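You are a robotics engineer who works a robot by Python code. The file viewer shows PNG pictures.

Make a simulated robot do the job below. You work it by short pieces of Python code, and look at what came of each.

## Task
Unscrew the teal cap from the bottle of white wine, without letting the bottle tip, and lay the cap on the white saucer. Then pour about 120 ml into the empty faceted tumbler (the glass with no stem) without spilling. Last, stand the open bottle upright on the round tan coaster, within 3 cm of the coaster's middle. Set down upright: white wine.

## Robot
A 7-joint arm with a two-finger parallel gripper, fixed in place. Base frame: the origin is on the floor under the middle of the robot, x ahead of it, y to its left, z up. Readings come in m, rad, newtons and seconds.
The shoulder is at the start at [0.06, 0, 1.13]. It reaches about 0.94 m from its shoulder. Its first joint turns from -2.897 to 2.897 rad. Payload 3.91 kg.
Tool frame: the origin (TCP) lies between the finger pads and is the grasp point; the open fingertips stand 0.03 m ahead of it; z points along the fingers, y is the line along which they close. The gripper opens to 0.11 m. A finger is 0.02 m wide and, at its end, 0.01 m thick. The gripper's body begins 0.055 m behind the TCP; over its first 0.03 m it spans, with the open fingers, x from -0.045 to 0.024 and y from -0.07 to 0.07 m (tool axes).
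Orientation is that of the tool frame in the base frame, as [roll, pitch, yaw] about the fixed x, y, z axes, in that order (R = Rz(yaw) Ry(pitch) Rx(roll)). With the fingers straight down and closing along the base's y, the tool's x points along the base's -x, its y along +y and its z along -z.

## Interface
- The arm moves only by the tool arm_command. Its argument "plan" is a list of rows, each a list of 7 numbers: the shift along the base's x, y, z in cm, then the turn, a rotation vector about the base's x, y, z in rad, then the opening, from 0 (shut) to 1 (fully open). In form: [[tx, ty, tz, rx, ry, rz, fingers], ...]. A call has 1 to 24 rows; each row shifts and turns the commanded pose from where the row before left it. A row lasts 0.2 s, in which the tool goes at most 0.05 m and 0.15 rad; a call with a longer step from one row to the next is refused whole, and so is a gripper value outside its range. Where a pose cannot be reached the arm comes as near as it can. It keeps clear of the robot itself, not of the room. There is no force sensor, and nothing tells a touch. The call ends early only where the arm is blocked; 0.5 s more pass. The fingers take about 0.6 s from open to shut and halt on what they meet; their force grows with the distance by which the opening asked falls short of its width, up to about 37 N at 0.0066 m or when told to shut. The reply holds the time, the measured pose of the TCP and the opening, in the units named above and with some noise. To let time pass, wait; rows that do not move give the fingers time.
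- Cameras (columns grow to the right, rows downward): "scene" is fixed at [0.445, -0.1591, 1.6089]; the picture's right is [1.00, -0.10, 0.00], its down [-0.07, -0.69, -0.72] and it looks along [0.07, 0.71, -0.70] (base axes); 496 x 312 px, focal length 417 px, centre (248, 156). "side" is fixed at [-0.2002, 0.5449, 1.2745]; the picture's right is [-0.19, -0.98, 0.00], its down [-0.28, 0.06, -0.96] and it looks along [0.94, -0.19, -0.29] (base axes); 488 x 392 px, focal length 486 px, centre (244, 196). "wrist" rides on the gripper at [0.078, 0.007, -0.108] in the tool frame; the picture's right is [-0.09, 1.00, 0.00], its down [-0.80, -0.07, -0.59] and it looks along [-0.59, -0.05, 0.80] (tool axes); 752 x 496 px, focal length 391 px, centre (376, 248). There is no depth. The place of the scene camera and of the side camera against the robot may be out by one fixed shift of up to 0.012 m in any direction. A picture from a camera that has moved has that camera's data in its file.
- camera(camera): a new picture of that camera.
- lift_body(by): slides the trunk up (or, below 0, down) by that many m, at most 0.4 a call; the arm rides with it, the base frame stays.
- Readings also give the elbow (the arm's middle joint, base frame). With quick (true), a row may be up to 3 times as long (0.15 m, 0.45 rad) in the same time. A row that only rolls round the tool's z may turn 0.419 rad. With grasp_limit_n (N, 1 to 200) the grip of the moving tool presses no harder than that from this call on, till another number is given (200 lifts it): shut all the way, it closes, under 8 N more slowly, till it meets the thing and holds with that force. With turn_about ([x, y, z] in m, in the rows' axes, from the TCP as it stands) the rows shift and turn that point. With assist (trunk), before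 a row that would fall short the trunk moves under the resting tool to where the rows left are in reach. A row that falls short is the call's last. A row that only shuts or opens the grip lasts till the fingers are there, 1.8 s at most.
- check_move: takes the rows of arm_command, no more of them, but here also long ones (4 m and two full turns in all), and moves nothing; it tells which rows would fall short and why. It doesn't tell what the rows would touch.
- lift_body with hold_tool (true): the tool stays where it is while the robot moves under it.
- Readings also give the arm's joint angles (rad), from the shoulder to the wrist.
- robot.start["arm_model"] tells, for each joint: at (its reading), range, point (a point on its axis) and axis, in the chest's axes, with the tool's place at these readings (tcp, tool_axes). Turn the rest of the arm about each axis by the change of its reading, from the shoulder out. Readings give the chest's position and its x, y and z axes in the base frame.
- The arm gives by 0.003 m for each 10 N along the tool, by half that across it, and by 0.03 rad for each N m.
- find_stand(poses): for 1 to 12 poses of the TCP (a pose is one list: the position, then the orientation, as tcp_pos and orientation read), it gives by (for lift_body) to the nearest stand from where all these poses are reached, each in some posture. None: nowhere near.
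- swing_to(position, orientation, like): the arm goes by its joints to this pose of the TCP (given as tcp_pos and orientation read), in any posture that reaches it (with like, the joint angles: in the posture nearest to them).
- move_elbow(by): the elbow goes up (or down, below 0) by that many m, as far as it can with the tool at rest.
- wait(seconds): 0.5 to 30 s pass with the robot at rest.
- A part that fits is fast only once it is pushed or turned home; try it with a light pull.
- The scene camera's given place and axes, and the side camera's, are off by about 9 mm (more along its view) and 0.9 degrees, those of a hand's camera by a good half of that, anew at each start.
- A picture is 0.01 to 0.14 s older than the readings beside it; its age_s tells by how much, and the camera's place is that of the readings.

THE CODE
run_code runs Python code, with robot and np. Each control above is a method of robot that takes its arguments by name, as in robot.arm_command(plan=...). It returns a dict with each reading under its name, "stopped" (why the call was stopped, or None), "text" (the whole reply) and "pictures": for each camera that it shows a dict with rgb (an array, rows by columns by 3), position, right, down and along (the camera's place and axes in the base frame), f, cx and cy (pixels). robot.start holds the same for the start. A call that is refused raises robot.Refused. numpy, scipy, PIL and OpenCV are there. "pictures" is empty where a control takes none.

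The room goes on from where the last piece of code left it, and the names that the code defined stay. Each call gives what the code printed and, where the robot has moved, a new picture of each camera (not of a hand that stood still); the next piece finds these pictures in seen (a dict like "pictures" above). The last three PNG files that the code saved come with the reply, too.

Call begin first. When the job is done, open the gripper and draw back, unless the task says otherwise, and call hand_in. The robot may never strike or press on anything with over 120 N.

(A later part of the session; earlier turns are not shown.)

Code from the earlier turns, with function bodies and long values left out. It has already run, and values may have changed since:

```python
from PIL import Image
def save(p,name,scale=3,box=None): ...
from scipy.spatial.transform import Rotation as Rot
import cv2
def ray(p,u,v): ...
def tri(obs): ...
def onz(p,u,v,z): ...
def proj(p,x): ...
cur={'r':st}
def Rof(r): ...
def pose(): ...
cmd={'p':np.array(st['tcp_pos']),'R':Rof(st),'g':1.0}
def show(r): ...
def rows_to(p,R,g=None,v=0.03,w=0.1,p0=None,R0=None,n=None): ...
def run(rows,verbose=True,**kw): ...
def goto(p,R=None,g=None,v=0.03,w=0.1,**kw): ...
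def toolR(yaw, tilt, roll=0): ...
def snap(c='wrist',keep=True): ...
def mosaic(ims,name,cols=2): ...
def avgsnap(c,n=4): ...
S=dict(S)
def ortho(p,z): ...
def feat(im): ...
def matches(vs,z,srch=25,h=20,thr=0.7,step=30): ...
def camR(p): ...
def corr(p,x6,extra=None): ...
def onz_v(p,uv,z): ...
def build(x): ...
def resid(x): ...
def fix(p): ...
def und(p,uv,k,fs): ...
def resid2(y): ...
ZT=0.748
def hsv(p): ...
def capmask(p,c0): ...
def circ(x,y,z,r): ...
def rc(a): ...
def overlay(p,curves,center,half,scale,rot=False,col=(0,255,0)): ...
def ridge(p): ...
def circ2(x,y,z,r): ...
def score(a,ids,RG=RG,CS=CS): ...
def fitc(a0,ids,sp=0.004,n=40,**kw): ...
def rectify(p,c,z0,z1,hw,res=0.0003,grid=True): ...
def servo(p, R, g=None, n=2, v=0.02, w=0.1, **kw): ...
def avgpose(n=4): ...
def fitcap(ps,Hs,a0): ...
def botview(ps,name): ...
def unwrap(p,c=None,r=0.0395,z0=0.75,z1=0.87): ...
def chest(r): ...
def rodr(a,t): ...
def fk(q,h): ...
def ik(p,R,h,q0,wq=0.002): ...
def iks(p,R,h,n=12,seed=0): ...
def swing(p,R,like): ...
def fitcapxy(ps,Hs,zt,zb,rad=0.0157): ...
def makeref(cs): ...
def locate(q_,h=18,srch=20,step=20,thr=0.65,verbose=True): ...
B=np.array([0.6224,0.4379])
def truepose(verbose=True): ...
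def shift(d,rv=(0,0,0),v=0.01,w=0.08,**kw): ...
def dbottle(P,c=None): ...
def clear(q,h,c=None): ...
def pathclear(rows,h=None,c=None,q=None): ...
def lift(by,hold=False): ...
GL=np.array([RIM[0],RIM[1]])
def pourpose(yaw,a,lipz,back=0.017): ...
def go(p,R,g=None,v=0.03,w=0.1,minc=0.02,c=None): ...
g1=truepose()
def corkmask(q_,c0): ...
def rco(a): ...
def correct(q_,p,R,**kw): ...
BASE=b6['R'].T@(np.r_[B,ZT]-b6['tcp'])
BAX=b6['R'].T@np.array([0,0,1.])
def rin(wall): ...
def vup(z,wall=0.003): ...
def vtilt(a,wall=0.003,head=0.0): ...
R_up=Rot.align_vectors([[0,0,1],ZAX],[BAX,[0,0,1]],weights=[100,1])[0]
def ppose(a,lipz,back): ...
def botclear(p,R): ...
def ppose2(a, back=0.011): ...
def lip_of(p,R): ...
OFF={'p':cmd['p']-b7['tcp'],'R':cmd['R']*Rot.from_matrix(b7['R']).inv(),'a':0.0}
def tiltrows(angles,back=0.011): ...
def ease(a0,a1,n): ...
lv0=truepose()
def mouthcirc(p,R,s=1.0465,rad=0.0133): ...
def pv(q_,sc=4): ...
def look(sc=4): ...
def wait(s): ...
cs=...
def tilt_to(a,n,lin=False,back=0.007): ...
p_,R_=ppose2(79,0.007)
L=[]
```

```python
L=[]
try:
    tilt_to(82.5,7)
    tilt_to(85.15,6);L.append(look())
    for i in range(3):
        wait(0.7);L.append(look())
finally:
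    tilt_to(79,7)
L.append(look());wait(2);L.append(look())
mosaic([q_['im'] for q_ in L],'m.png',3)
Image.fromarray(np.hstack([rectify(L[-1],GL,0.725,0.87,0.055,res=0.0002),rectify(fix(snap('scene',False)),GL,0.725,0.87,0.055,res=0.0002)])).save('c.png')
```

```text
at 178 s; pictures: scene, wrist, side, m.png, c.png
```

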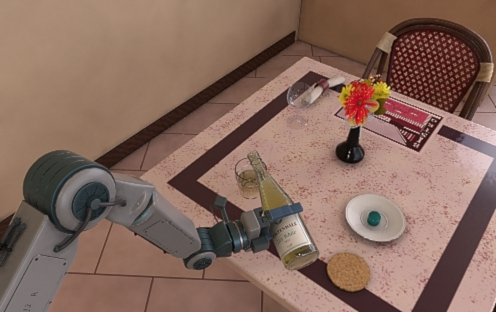

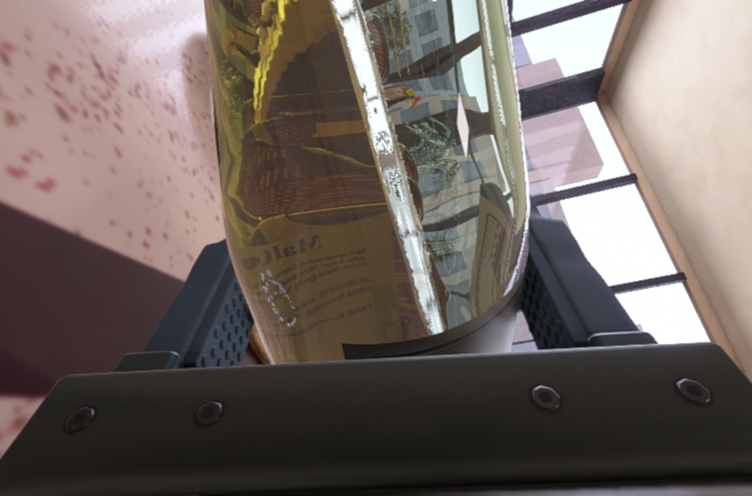

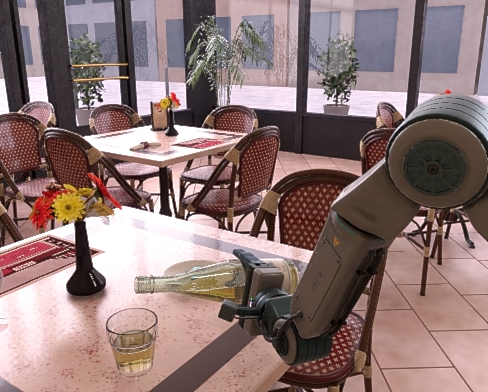

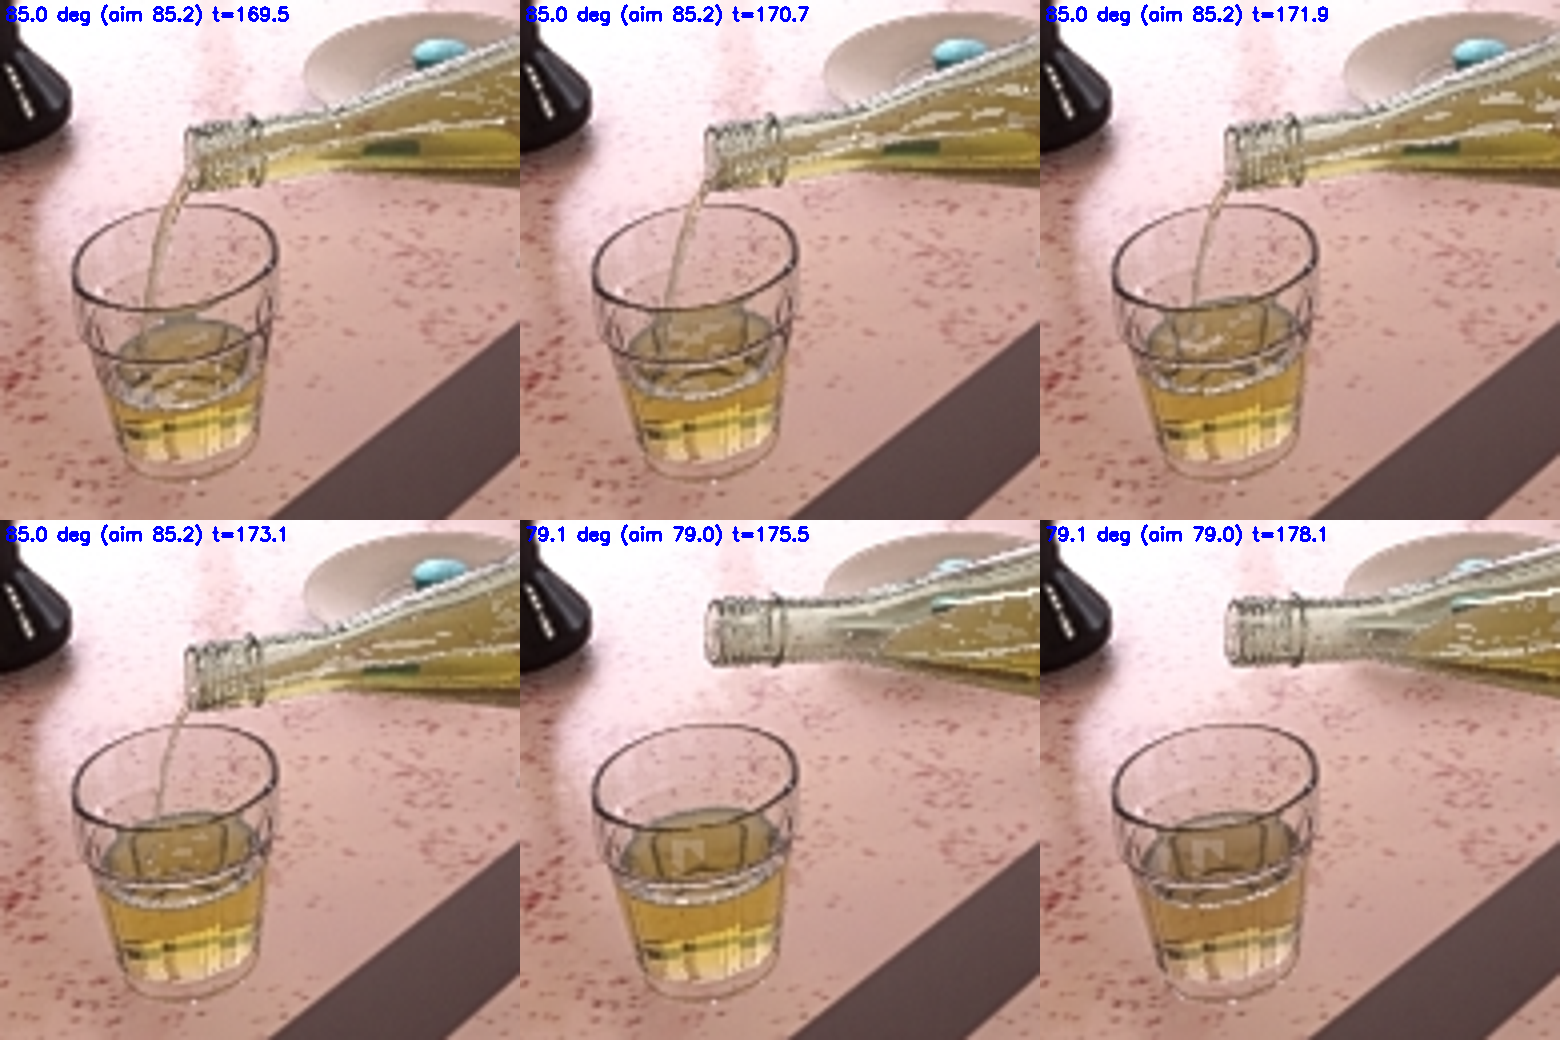

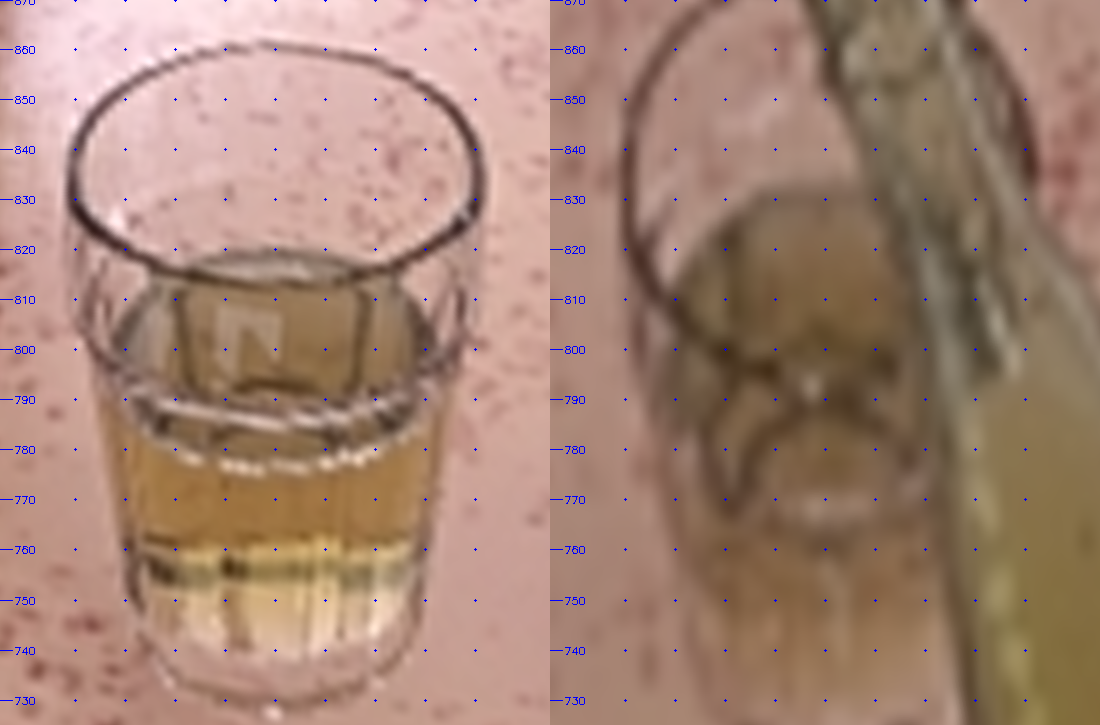

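```python
r=run(tiltrows(ease(79,0,24),0.007));OFF['a']=0
wait(4);lv1=truepose()
def toolview(q_):
    # camera in the bottle's own frame (bottle standing at B)
    Rm=q_['R'];Rb=R_up.as_matrix()@Rm.T;t=np.r_[B,ZT]-Rb@(q_['tcp']+Rm@BASE)
    o=dict(q_);o['position']=Rb@q_['position']+t
    for k in('right','down','along'): o[k]=Rb@q_[k]
    return o
v0,v1=toolview(lv0),toolview(lv1)
mosaic([rectify(v,B,0.835,0.925,0.048,res=0.00011) for v in (v0,v1)],'m.png',2)
print(v0['position']-np.r_[B,0],v1['position']-np.r_[B,0])
```

```text
t 183.0 pos [0.5911, 0.408, 0.8966] ori [0.793, -1.564, 2.607] w 0.0784 q [-0.712, 0.791, 0.134, 1.892, -2.56, 1.23, -0.333] elb [0.2812, 0.1967, 1.1913] stop None
n 38 med 0.06 corr [-0.0026  0.0003 -0.0019 -0.0005  0.0009  0.0036] tcp err [-0.0028  0.0006 -0.002 ]
[-0.0877 -0.028   0.9275] [-0.0872 -0.0295  0.9281]
at 187 s; pictures: scene, wrist, side, m.png
```

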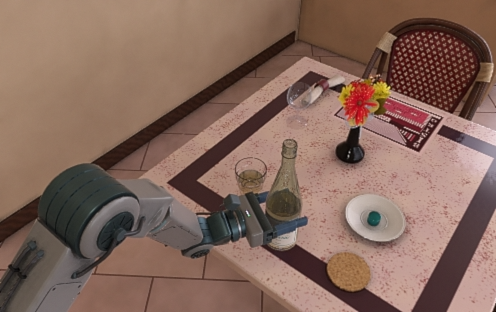

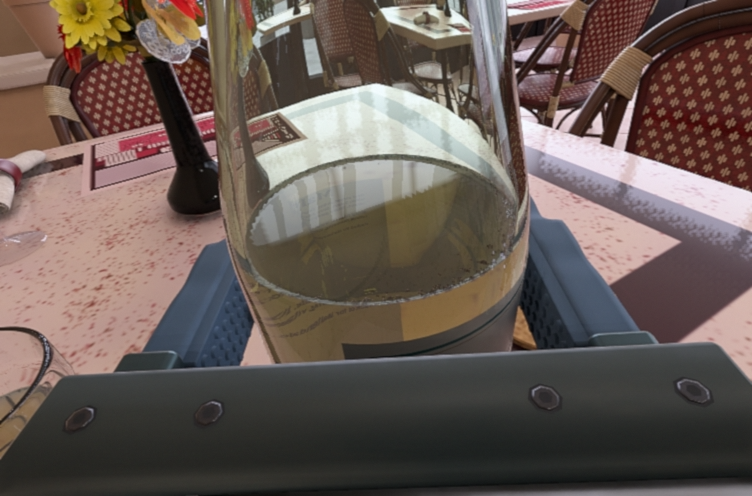

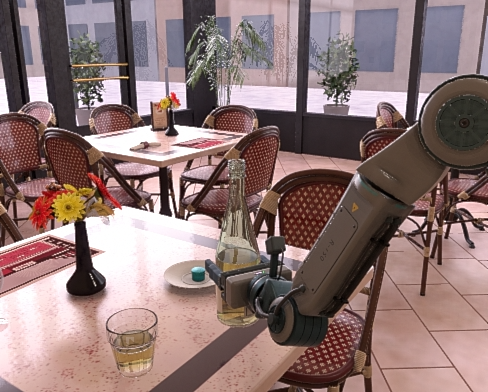

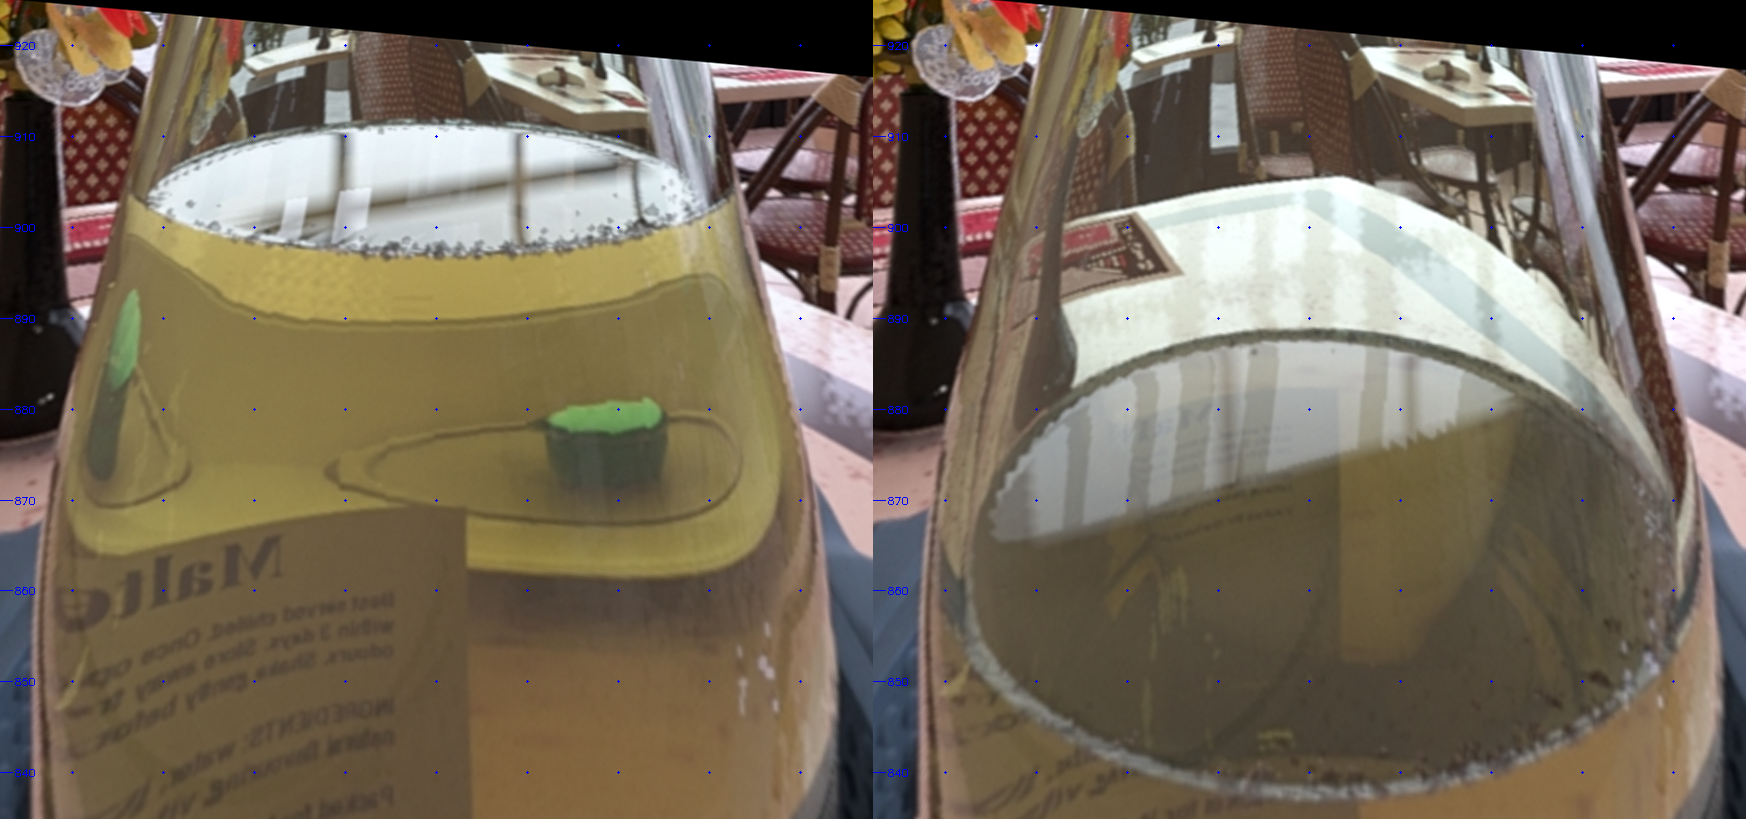

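```python
for wall in (0.002,0.0025,0.003): print(wall,vup(0.9055,wall)-vup(0.872,wall))
def smooth(p,R,n):
    p0,R0=cmd['p'].copy(),cmd['R'];rv=(R*R0.inv()).as_rotvec();e=np.diff(np.r_[0,ease(0,1,n)])
    return [list(map(float,np.r_[(np.asarray(p)-p0)*100*k,rv*k,cmd['g']])) for k in e]
Rv=Rot.from_euler('z',10,degrees=True)*OFF['R']*R_up
rows=smooth([0.50,0.44,0.885],Rv,14);print(pathclear(rows,c=np.array([5,5.])),robot.check_move(plan=rows)['text'])
run(rows);wait(1.5)
gv=truepose()
Image.fromarray(np.hstack([rectify(gv,GL,0.725,0.87,0.055,res=0.00016),rectify(g1,GL,0.725,0.87,0.055,res=0.00016)])).save('c.png')
d=gv['position']-np.r_[GL,0];print(np.linalg.norm(d[:2]),d[2])
```

```text
0.002 118.04851022313596
0.0025 114.56042793614938
0.003 111.12496732611038
({'upper': 6.636, 'fore': 6.448, 'wrist': 6.38, 'wrist_tab': 0.086, 'grip': 6.336, 'grip_tab': 0.091, '-err': np.float64(-0.0)}, array([-0.79,  0.76,  0.18,  2.06, -2.64,  1.35, -0.27])) every row is in reach
t 190.2 pos [0.4995, 0.4415, 0.8841] ori [0.176, -1.562, -2.879] w 0.0784 q [-0.782, 0.761, 0.201, 2.063, -2.642, 1.356, -0.278] elb [0.2591, 0.2064, 1.1996] stop None
n 27 med 0.07 corr [-0.0012 -0.0009 -0.0022  0.0009  0.0005  0.0028] tcp err [-0.0014 -0.0006 -0.0022]
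0.23466735846185294 0.9594799104499887
at 192 s; pictures: scene, wrist, side, c.png
```

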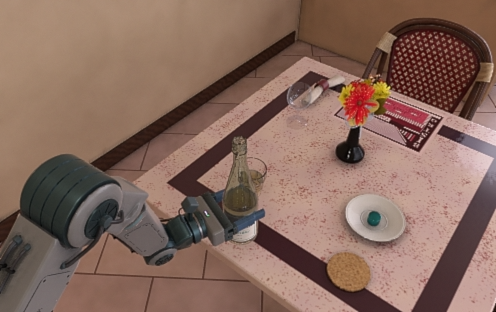

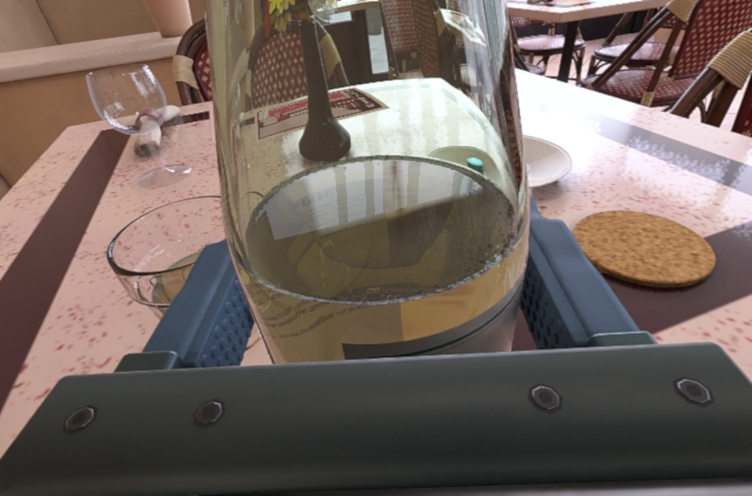

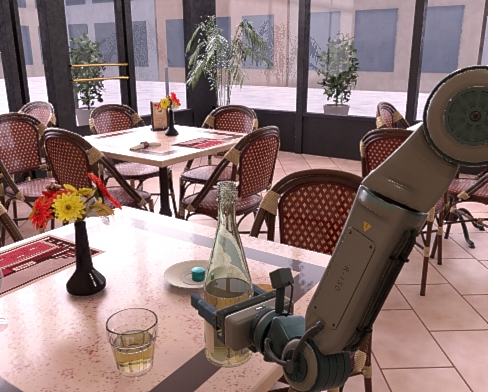

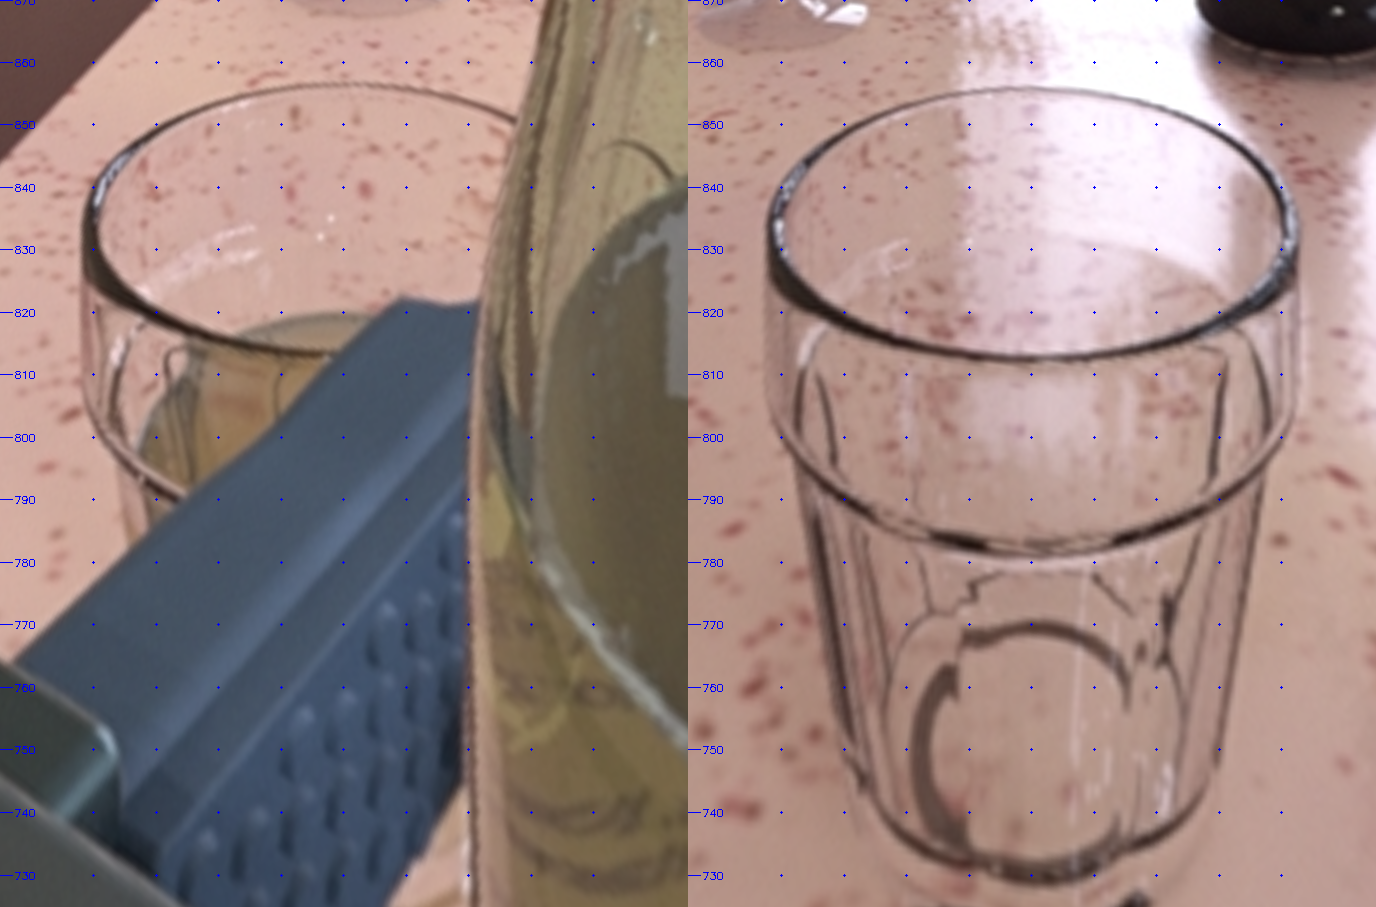

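```python
COP=np.array([0.7345,0.3255,0.754])
Rc_=Rot.from_euler('z',-12,degrees=True)*R_up
tp=COP-Rc_.apply(BASE)
rows=smooth(tp+[0,0,0.03]+OFF['p'],OFF['R']*Rc_,20);print(pathclear(rows,c=np.array([5,5.])),robot.check_move(plan=rows)['text'])
run(rows);wait(1.0)
k1=truepose();print(k1['tcp']+k1['R']@BASE,k1['R']@BAX,*chest(cur['r']))
s1=fix(snap('side',False));c1=fix(snap('scene',False))
bb=k1['tcp']+k1['R']@BASE
cvs=[circ(*bb,0.037),circ(*COP,0.05)]
mosaic([overlay(s1,cvs,COP+[0,0,0.05],(60,60),5),overlay(c1,cvs,COP+[0,0,0.05],(50,50),6)],'m.png')
```

```text
({'upper': 6.611, 'fore': 6.377, 'wrist': 6.32, 'wrist_tab': 0.086, 'grip': 6.271, 'grip_tab': 0.091, '-err': np.float64(-0.0), 'fore_tab': 0.083}, array([-0.55,  0.94,  0.06,  1.55, -2.52,  1.05, -0.4 ])) every row is in reach
t 196.0 pos [0.7391, 0.3281, 0.889] ori [0.838, -1.565, 2.357] w 0.0784 q [-0.56, 0.935, 0.04, 1.56, -2.515, 1.045, -0.391] elb [0.3367, 0.1756, 1.1459] stop None
n 18 med 0.13 corr [-0.0019  0.0007 -0.0007 -0.0027  0.0018  0.0048] tcp err [-0.0021  0.0009 -0.0009]
[0.7334 0.327  0.7857] [0.0029 0.0065 1.    ] chest [0.0009, 0.0005, 0.9499] tilt [0.001  0.0006]
at 197 s; pictures: scene, wrist, side, m.png
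```

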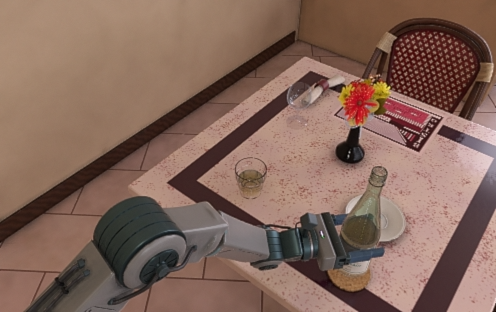

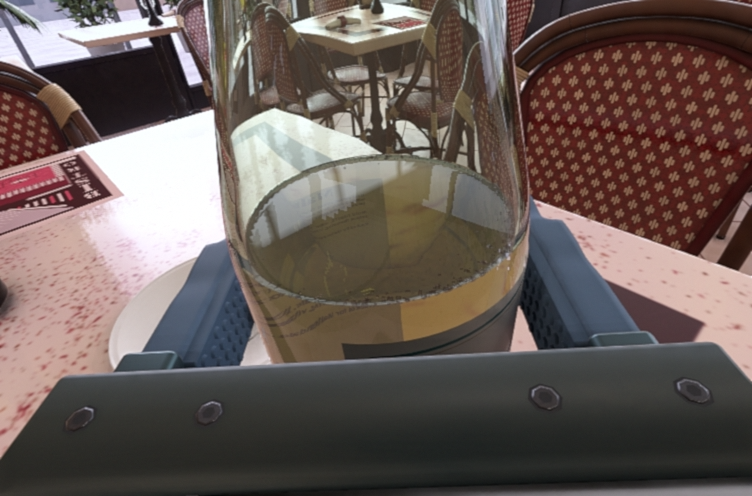

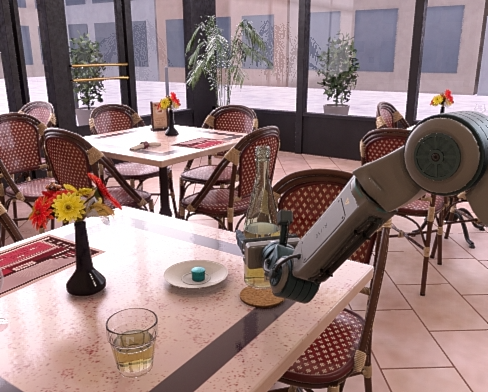

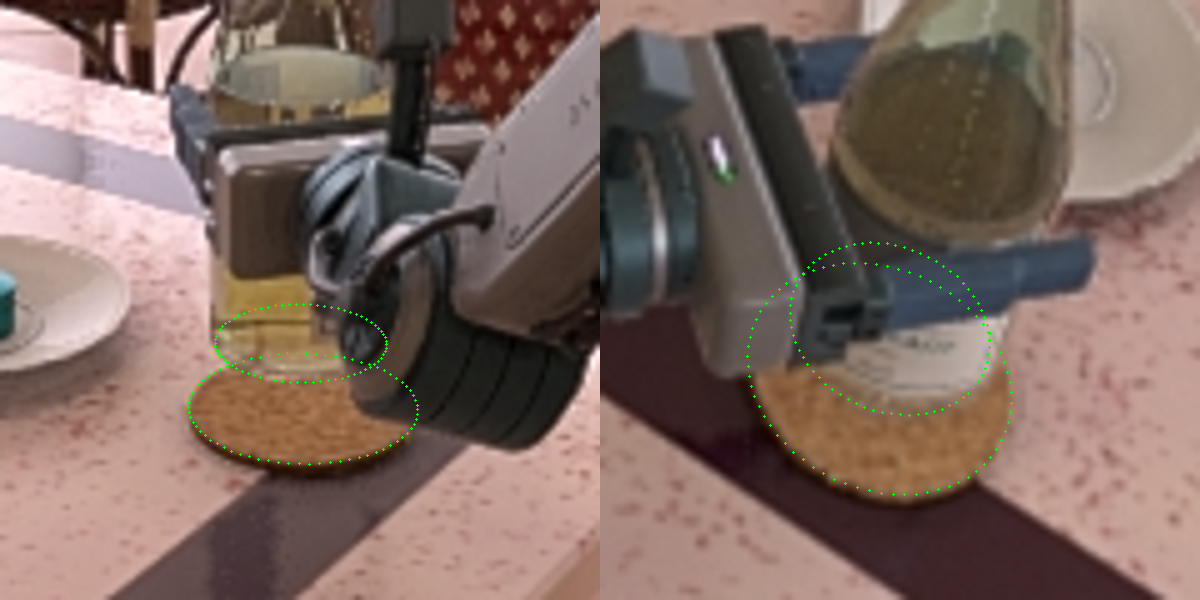

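```python
run(smooth(cmd['p']+[0.0005,-0.001,-0.027],Rot.from_rotvec([0.004,0,0])*cmd['R'],10));r=wait(0.5);print(r['tcp_pos'],*chest(r))
for i in range(8):
    shift([0,0,-0.0015],verbose=False);r=wait(0.5);print(i,r['tcp_pos'],cmd['p'][2].round(4),*chest(r))
    t_=np.array(r['chest axes'])[2][:2]
    if t_[0]<0.0005: break
k2=truepose();print(k2['tcp']+k2['R']@BASE,k2['R']@BAX)
s1=fix(snap('side',False));c1=fix(snap('scene',False))
mosaic([overlay(s1,[],COP+[0,0,0.05],(60,60),5),overlay(c1,[],COP+[0,0,0.05],(50,50),6)],'m.png')
```

```text
t 199.3 pos [0.741, 0.3265, 0.8612] ori [-0.764, -1.565, -2.324] w 0.0784 q [-0.546, 0.993, 0.058, 1.539, -2.539, 1.08, -0.367] elb [0.3484, 0.1778, 1.1241] stop None
[0.7409, 0.3263, 0.8615] chest [-0.0001, 0.0003, 0.9512] tilt [0.001  0.0006]
0 [0.7397, 0.3263, 0.86] 0.8602 chest [-0.0001, 0.0003, 0.9512] tilt [0.001  0.0006]
1 [0.7393, 0.3259, 0.8592] 0.8587 chest [-0.0001, 0.0004, 0.9512] tilt [0.001  0.0006]
2 [0.7391, 0.3258, 0.8576] 0.8572 chest [-0.0003, 0.0003, 0.9512] tilt [0.0007 0.0005]
3 [0.7389, 0.3257, 0.8574] 0.8557 chest [0.0004, 0.0009, 0.951] tilt [0.0002 0.0003]
n 26 med 0.11 corr [-0.0036 -0.0013 -0.0009 -0.0004  0.0013  0.0001] tcp err [-0.0037 -0.0013 -0.001 ]
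[0.7322 0.3232 0.7538] [-0.0009 -0.0022  1.    ]
at 203 s; pictures: scene, wrist, side, m.png
```

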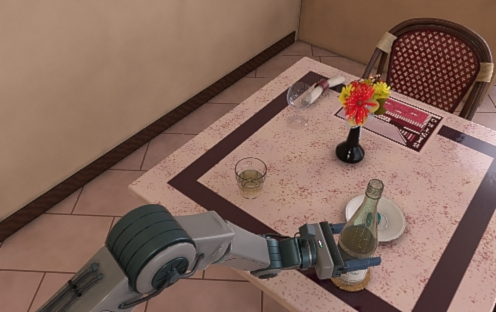

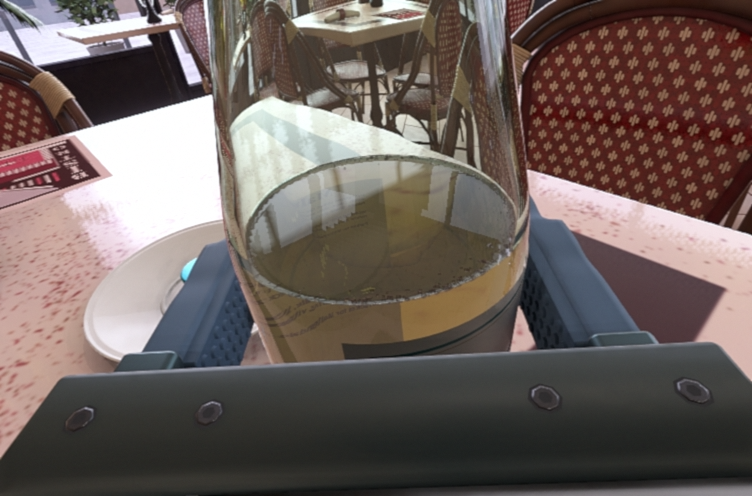

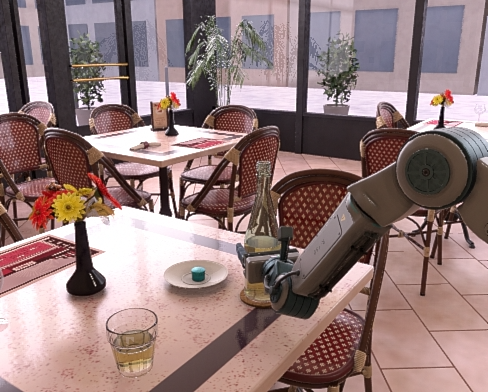

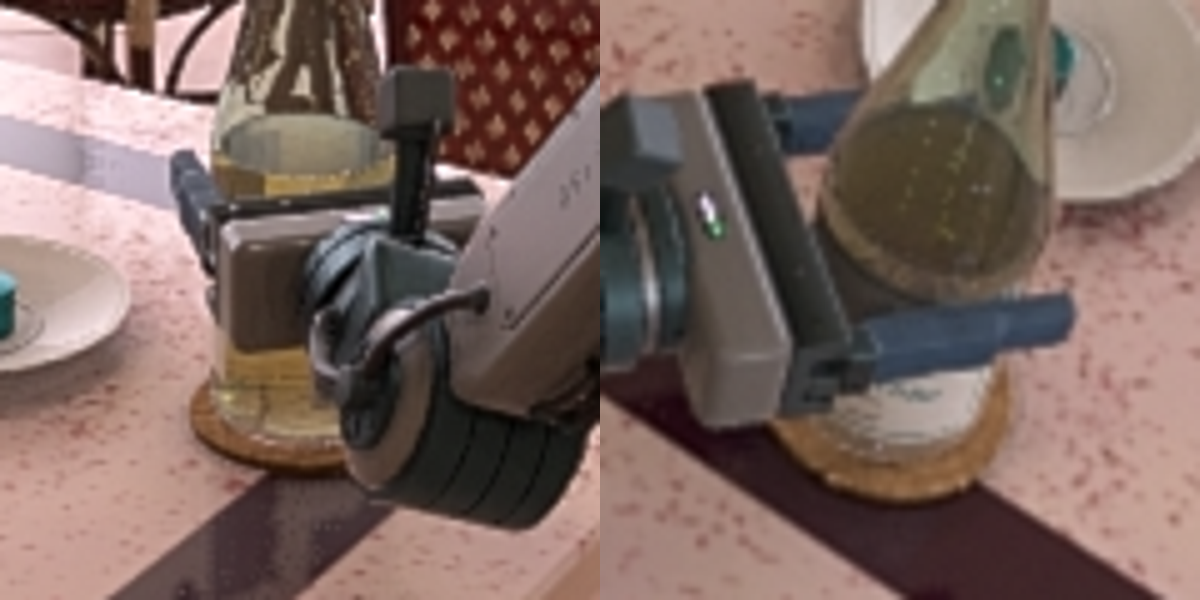

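```python
run([[0,0,0,0,0,0,0.75]]);run([[0,0,0,0,0,0,0.85]]);run([[0,0,0,0,0,0,1.0]]);wait(0.5)
zt=cmd['R'].as_matrix()[:,2];zt[2]=0
run(smooth(cmd['p']-0.15*zt+[0,0,0.01],cmd['R'],12));wait(1.0)
k3=truepose()
im=overlay(k3,[circ(*COP,0.05),circ(COP[0],COP[1],0.757,0.0385)],COP+[0,0,0.03],(150,130),3);Image.fromarray(im).save('m.png')
```

```text
t 204.8 pos [0.7384, 0.3262, 0.8555] ori [-0.4, -1.563, -2.689] w 0.0825 q [-0.548, 1.005, 0.056, 1.538, -2.541, 1.089, -0.361] elb [0.3509, 0.178, 1.1223] stop None
t 205.4 pos [0.7385, 0.3266, 0.855] ori [-0.375, -1.563, -2.713] w 0.0936 q [-0.548, 1.007, 0.056, 1.536, -2.541, 1.089, -0.363] elb [0.3509, 0.178, 1.1223] stop None
t 206.0 pos [0.7402, 0.3263, 0.8542] ori [-0.349, -1.563, -2.741] w 0.1098 q [-0.55, 1.007, 0.056, 1.536, -2.539, 1.089, -0.363] elb [0.3509, 0.178, 1.1223] stop None
t 209.2 pos [0.5895, 0.3188, 0.8645] ori [-0.345, -1.563, -2.741] w 0.1098 q [-0.656, 0.817, 0.12, 2.009, -2.443, 1.386, -0.269] elb [0.2989, 0.1886, 1.1831] stop None
n 30 med 0.08 corr [-0.0021  0.0003 -0.0029  0.0025  0.0015  0.0045] tcp err [-0.0022  0.0009 -0.003 ]
at 210 s; pictures: scene, wrist, side, m.png
```

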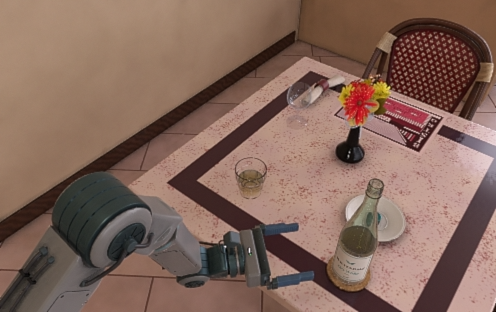

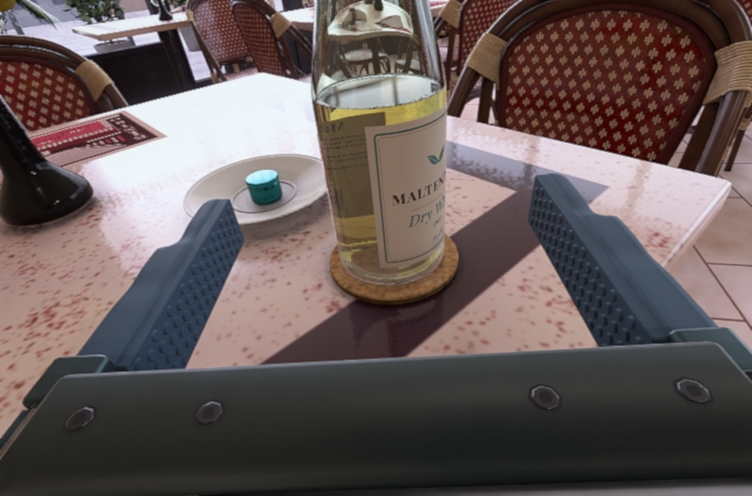

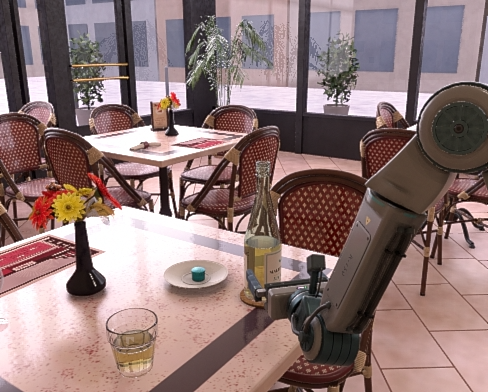

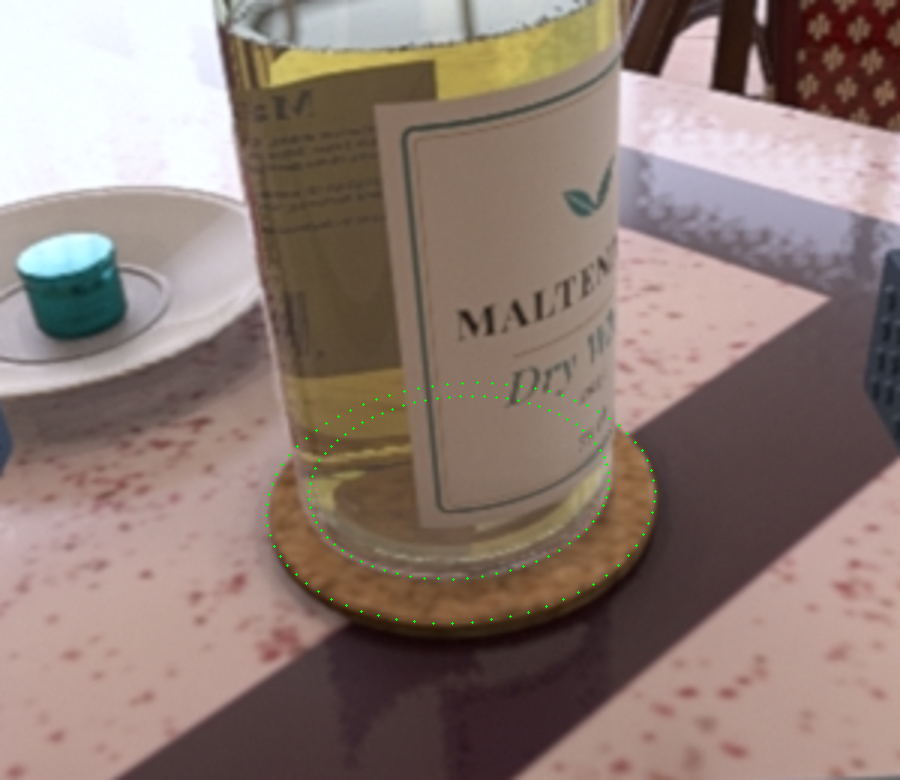

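```python
B2=COP[:2]
go([0.48,0.38,0.92],toolR(15,88,180),c=B2)
go([0.44,0.51,0.90],toolR(33,85,180),c=B2)
go([0.45,0.52,0.86],toolR(35,85,180),c=B2);wait(0.5)
g2=truepose();d=g2['position']-np.r_[GL,0];print(np.linalg.norm(d[:2]),d[2])
Image.fromarray(np.hstack([rectify(g2,GL,0.725,0.87,0.055,res=0.00016),rectify(g1,GL,0.725,0.87,0.055,res=0.00016)])).save('c.png')
mosaic([g1['rgb'][:360],g2['rgb'][:360]],'m.png')
go([0.43,0.48,0.93],toolR(30,88,180),c=B2)
go([0.42,0.33,1.0],toolR(12,90,180),c=B2);wait(1.0)
sF=snap('side',False);cF=snap('scene',False)
a=np.hstack([np.asarray(S['rgb'])[40:,120:],cF['rgb'][40:,120:]]);Image.fromarray(a).resize((a.shape[1]*2,a.shape[0]*2),Image.LANCZOS).save('o.png')
```

```text
t 211.7 pos [0.4812, 0.38, 0.9217] ori [-3.034, -1.536, 0.157] w 0.1098 q [-0.78, 0.6, 0.222, 2.211, -2.421, 1.356, -0.314] elb [0.229, 0.1787, 1.2429] stop None
t 213.2 pos [0.439, 0.5111, 0.9018] ori [-3.113, -1.484, 0.546] w 0.1098 q [-0.869, 0.705, 0.274, 2.025, -2.588, 1.196, -0.372] elb [0.2315, 0.2174, 1.2177] stop None
t 214.0 pos [0.4496, 0.5218, 0.86] ori [-3.13, -1.48, 0.599] w 0.1098 q [-0.862, 0.815, 0.251, 1.969, -2.677, 1.22, -0.328] elb [0.2478, 0.2354, 1.1832] stop None
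n 64 med 0.08 corr [-0.0013 -0.0016 -0.0029  0.0004  0.0011  0.0013] tcp err [-0.0015 -0.0015 -0.003 ]
0.2029443161364144 0.9435759338343631
t 215.5 pos [0.4297, 0.4811, 0.9298] ori [3.04, -1.535, 0.628] w 0.1098 q [-0.874, 0.623, 0.269, 2.119, -2.545, 1.269, -0.365] elb [0.2132, 0.1986, 1.2387] stop None
t 217.1 pos [0.4171, 0.3304, 1.0005] ori [1.993, -1.567, 1.363] w 0.1098 q [-0.831, 0.305, 0.26, 2.416, -2.25, 1.351, -0.384] elb [0.155, 0.1165, 1.3026] stop None
at 218 s; pictures: scene, wrist, side, c.png, m.png, o.png
```

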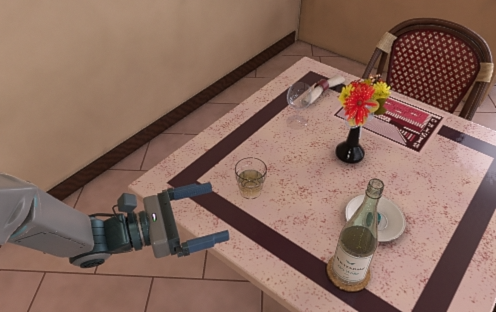

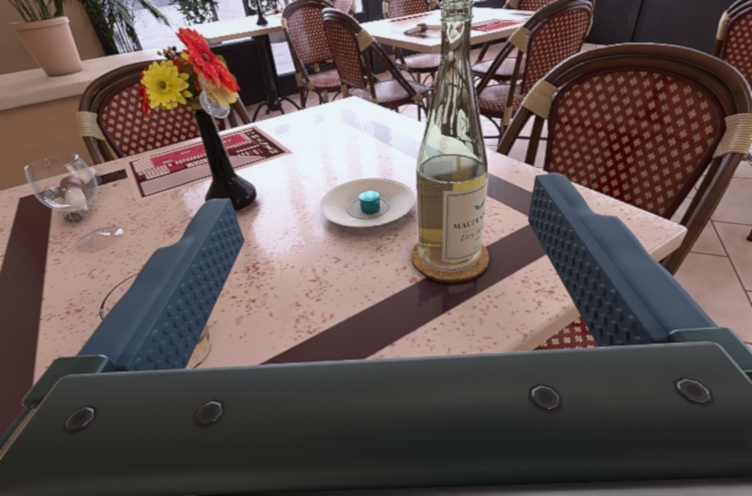

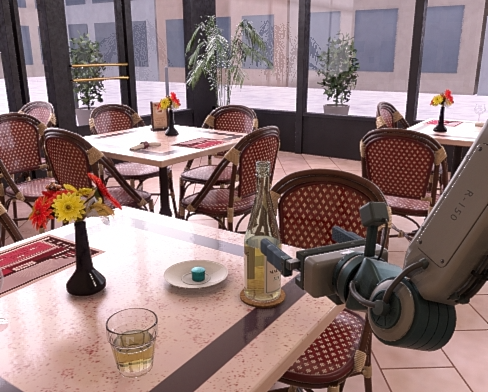

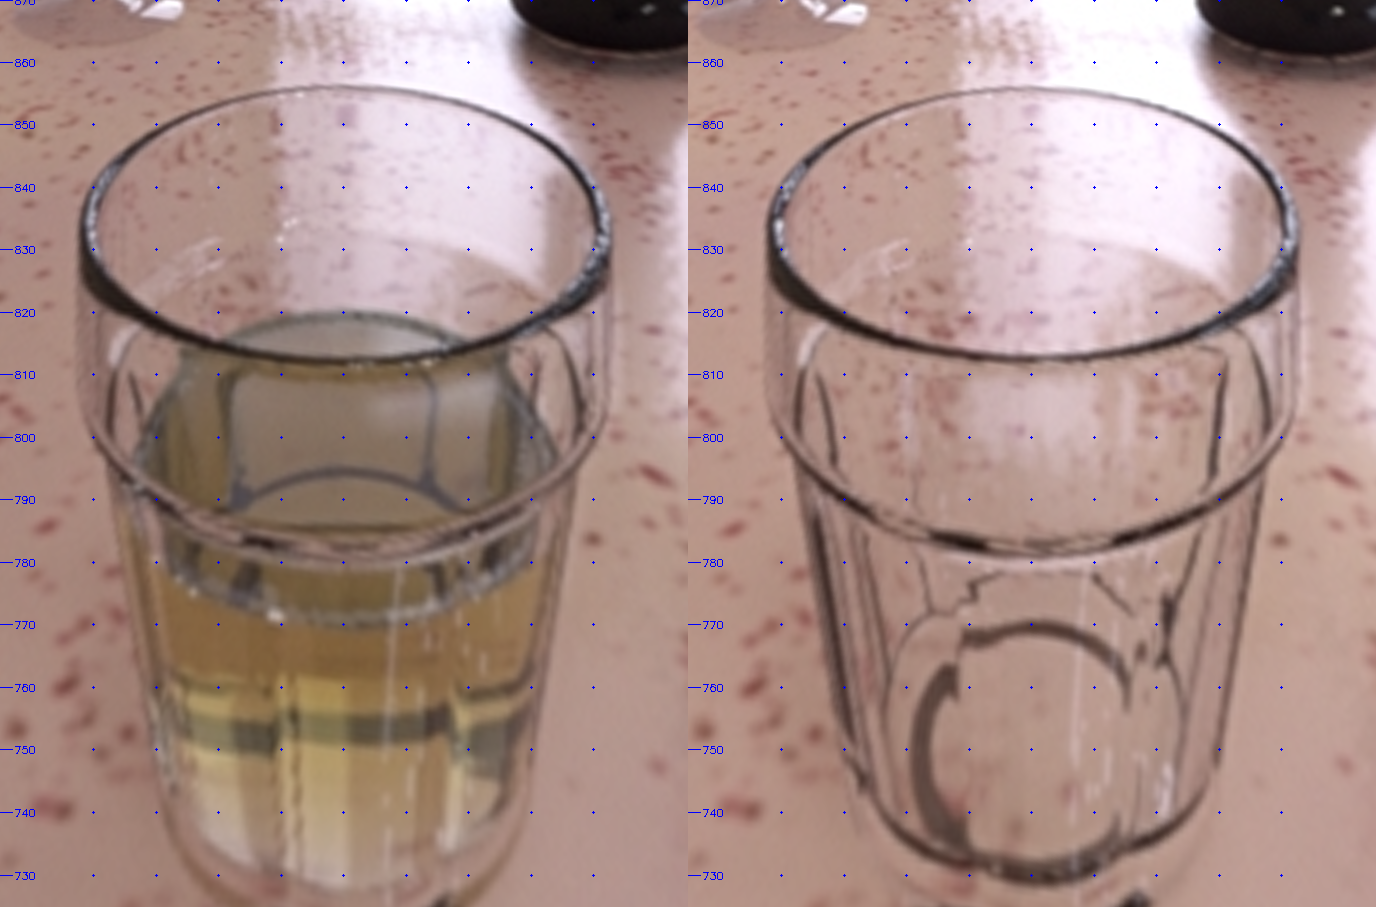

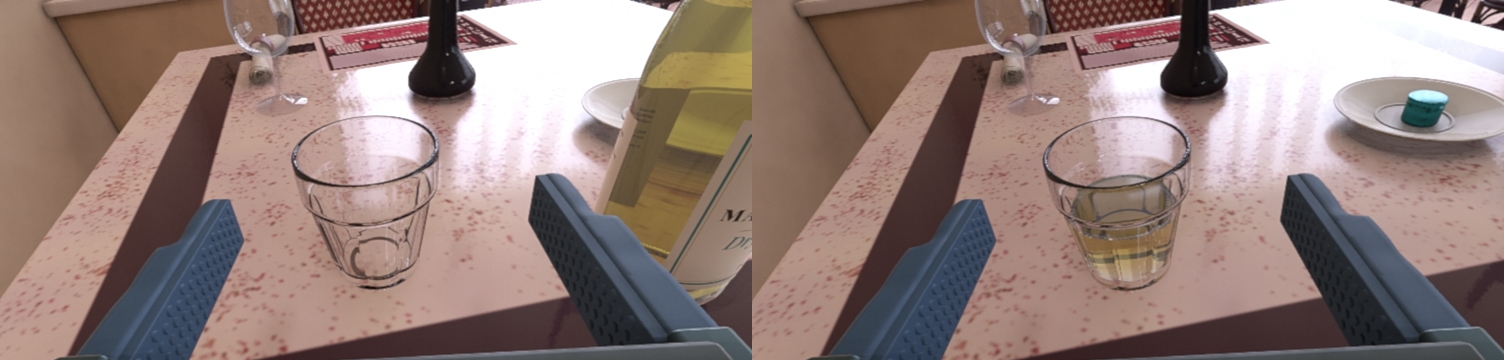

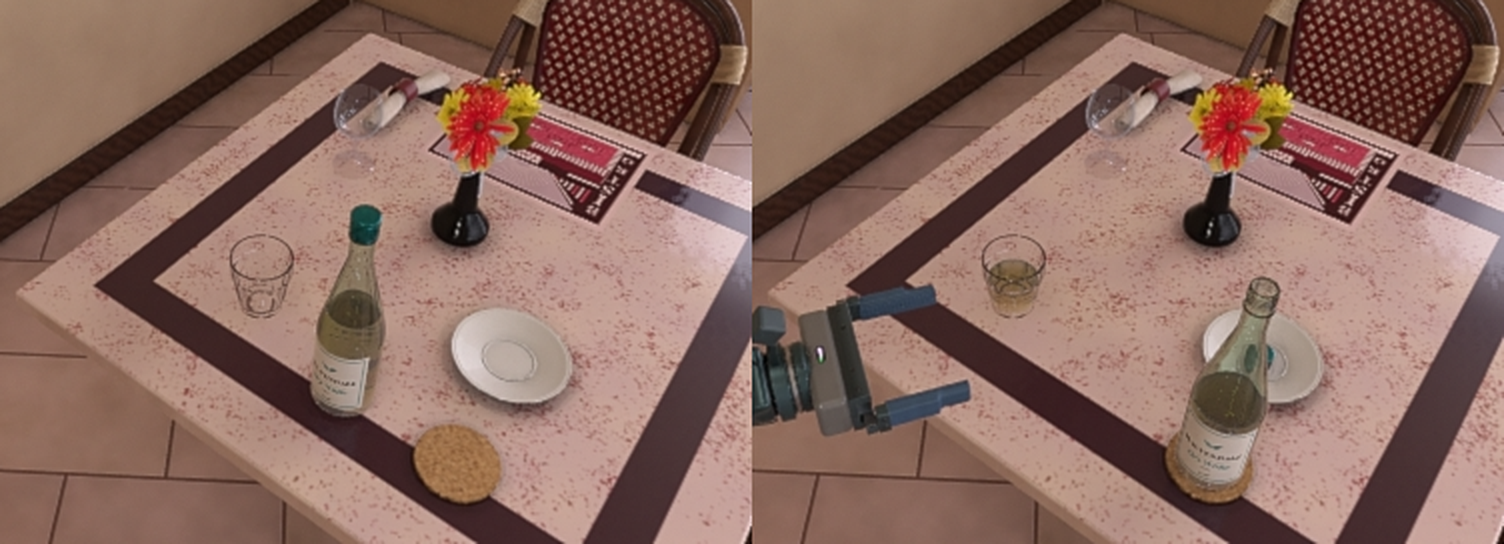

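Request:
hand_in()

```text
Handed in.
```

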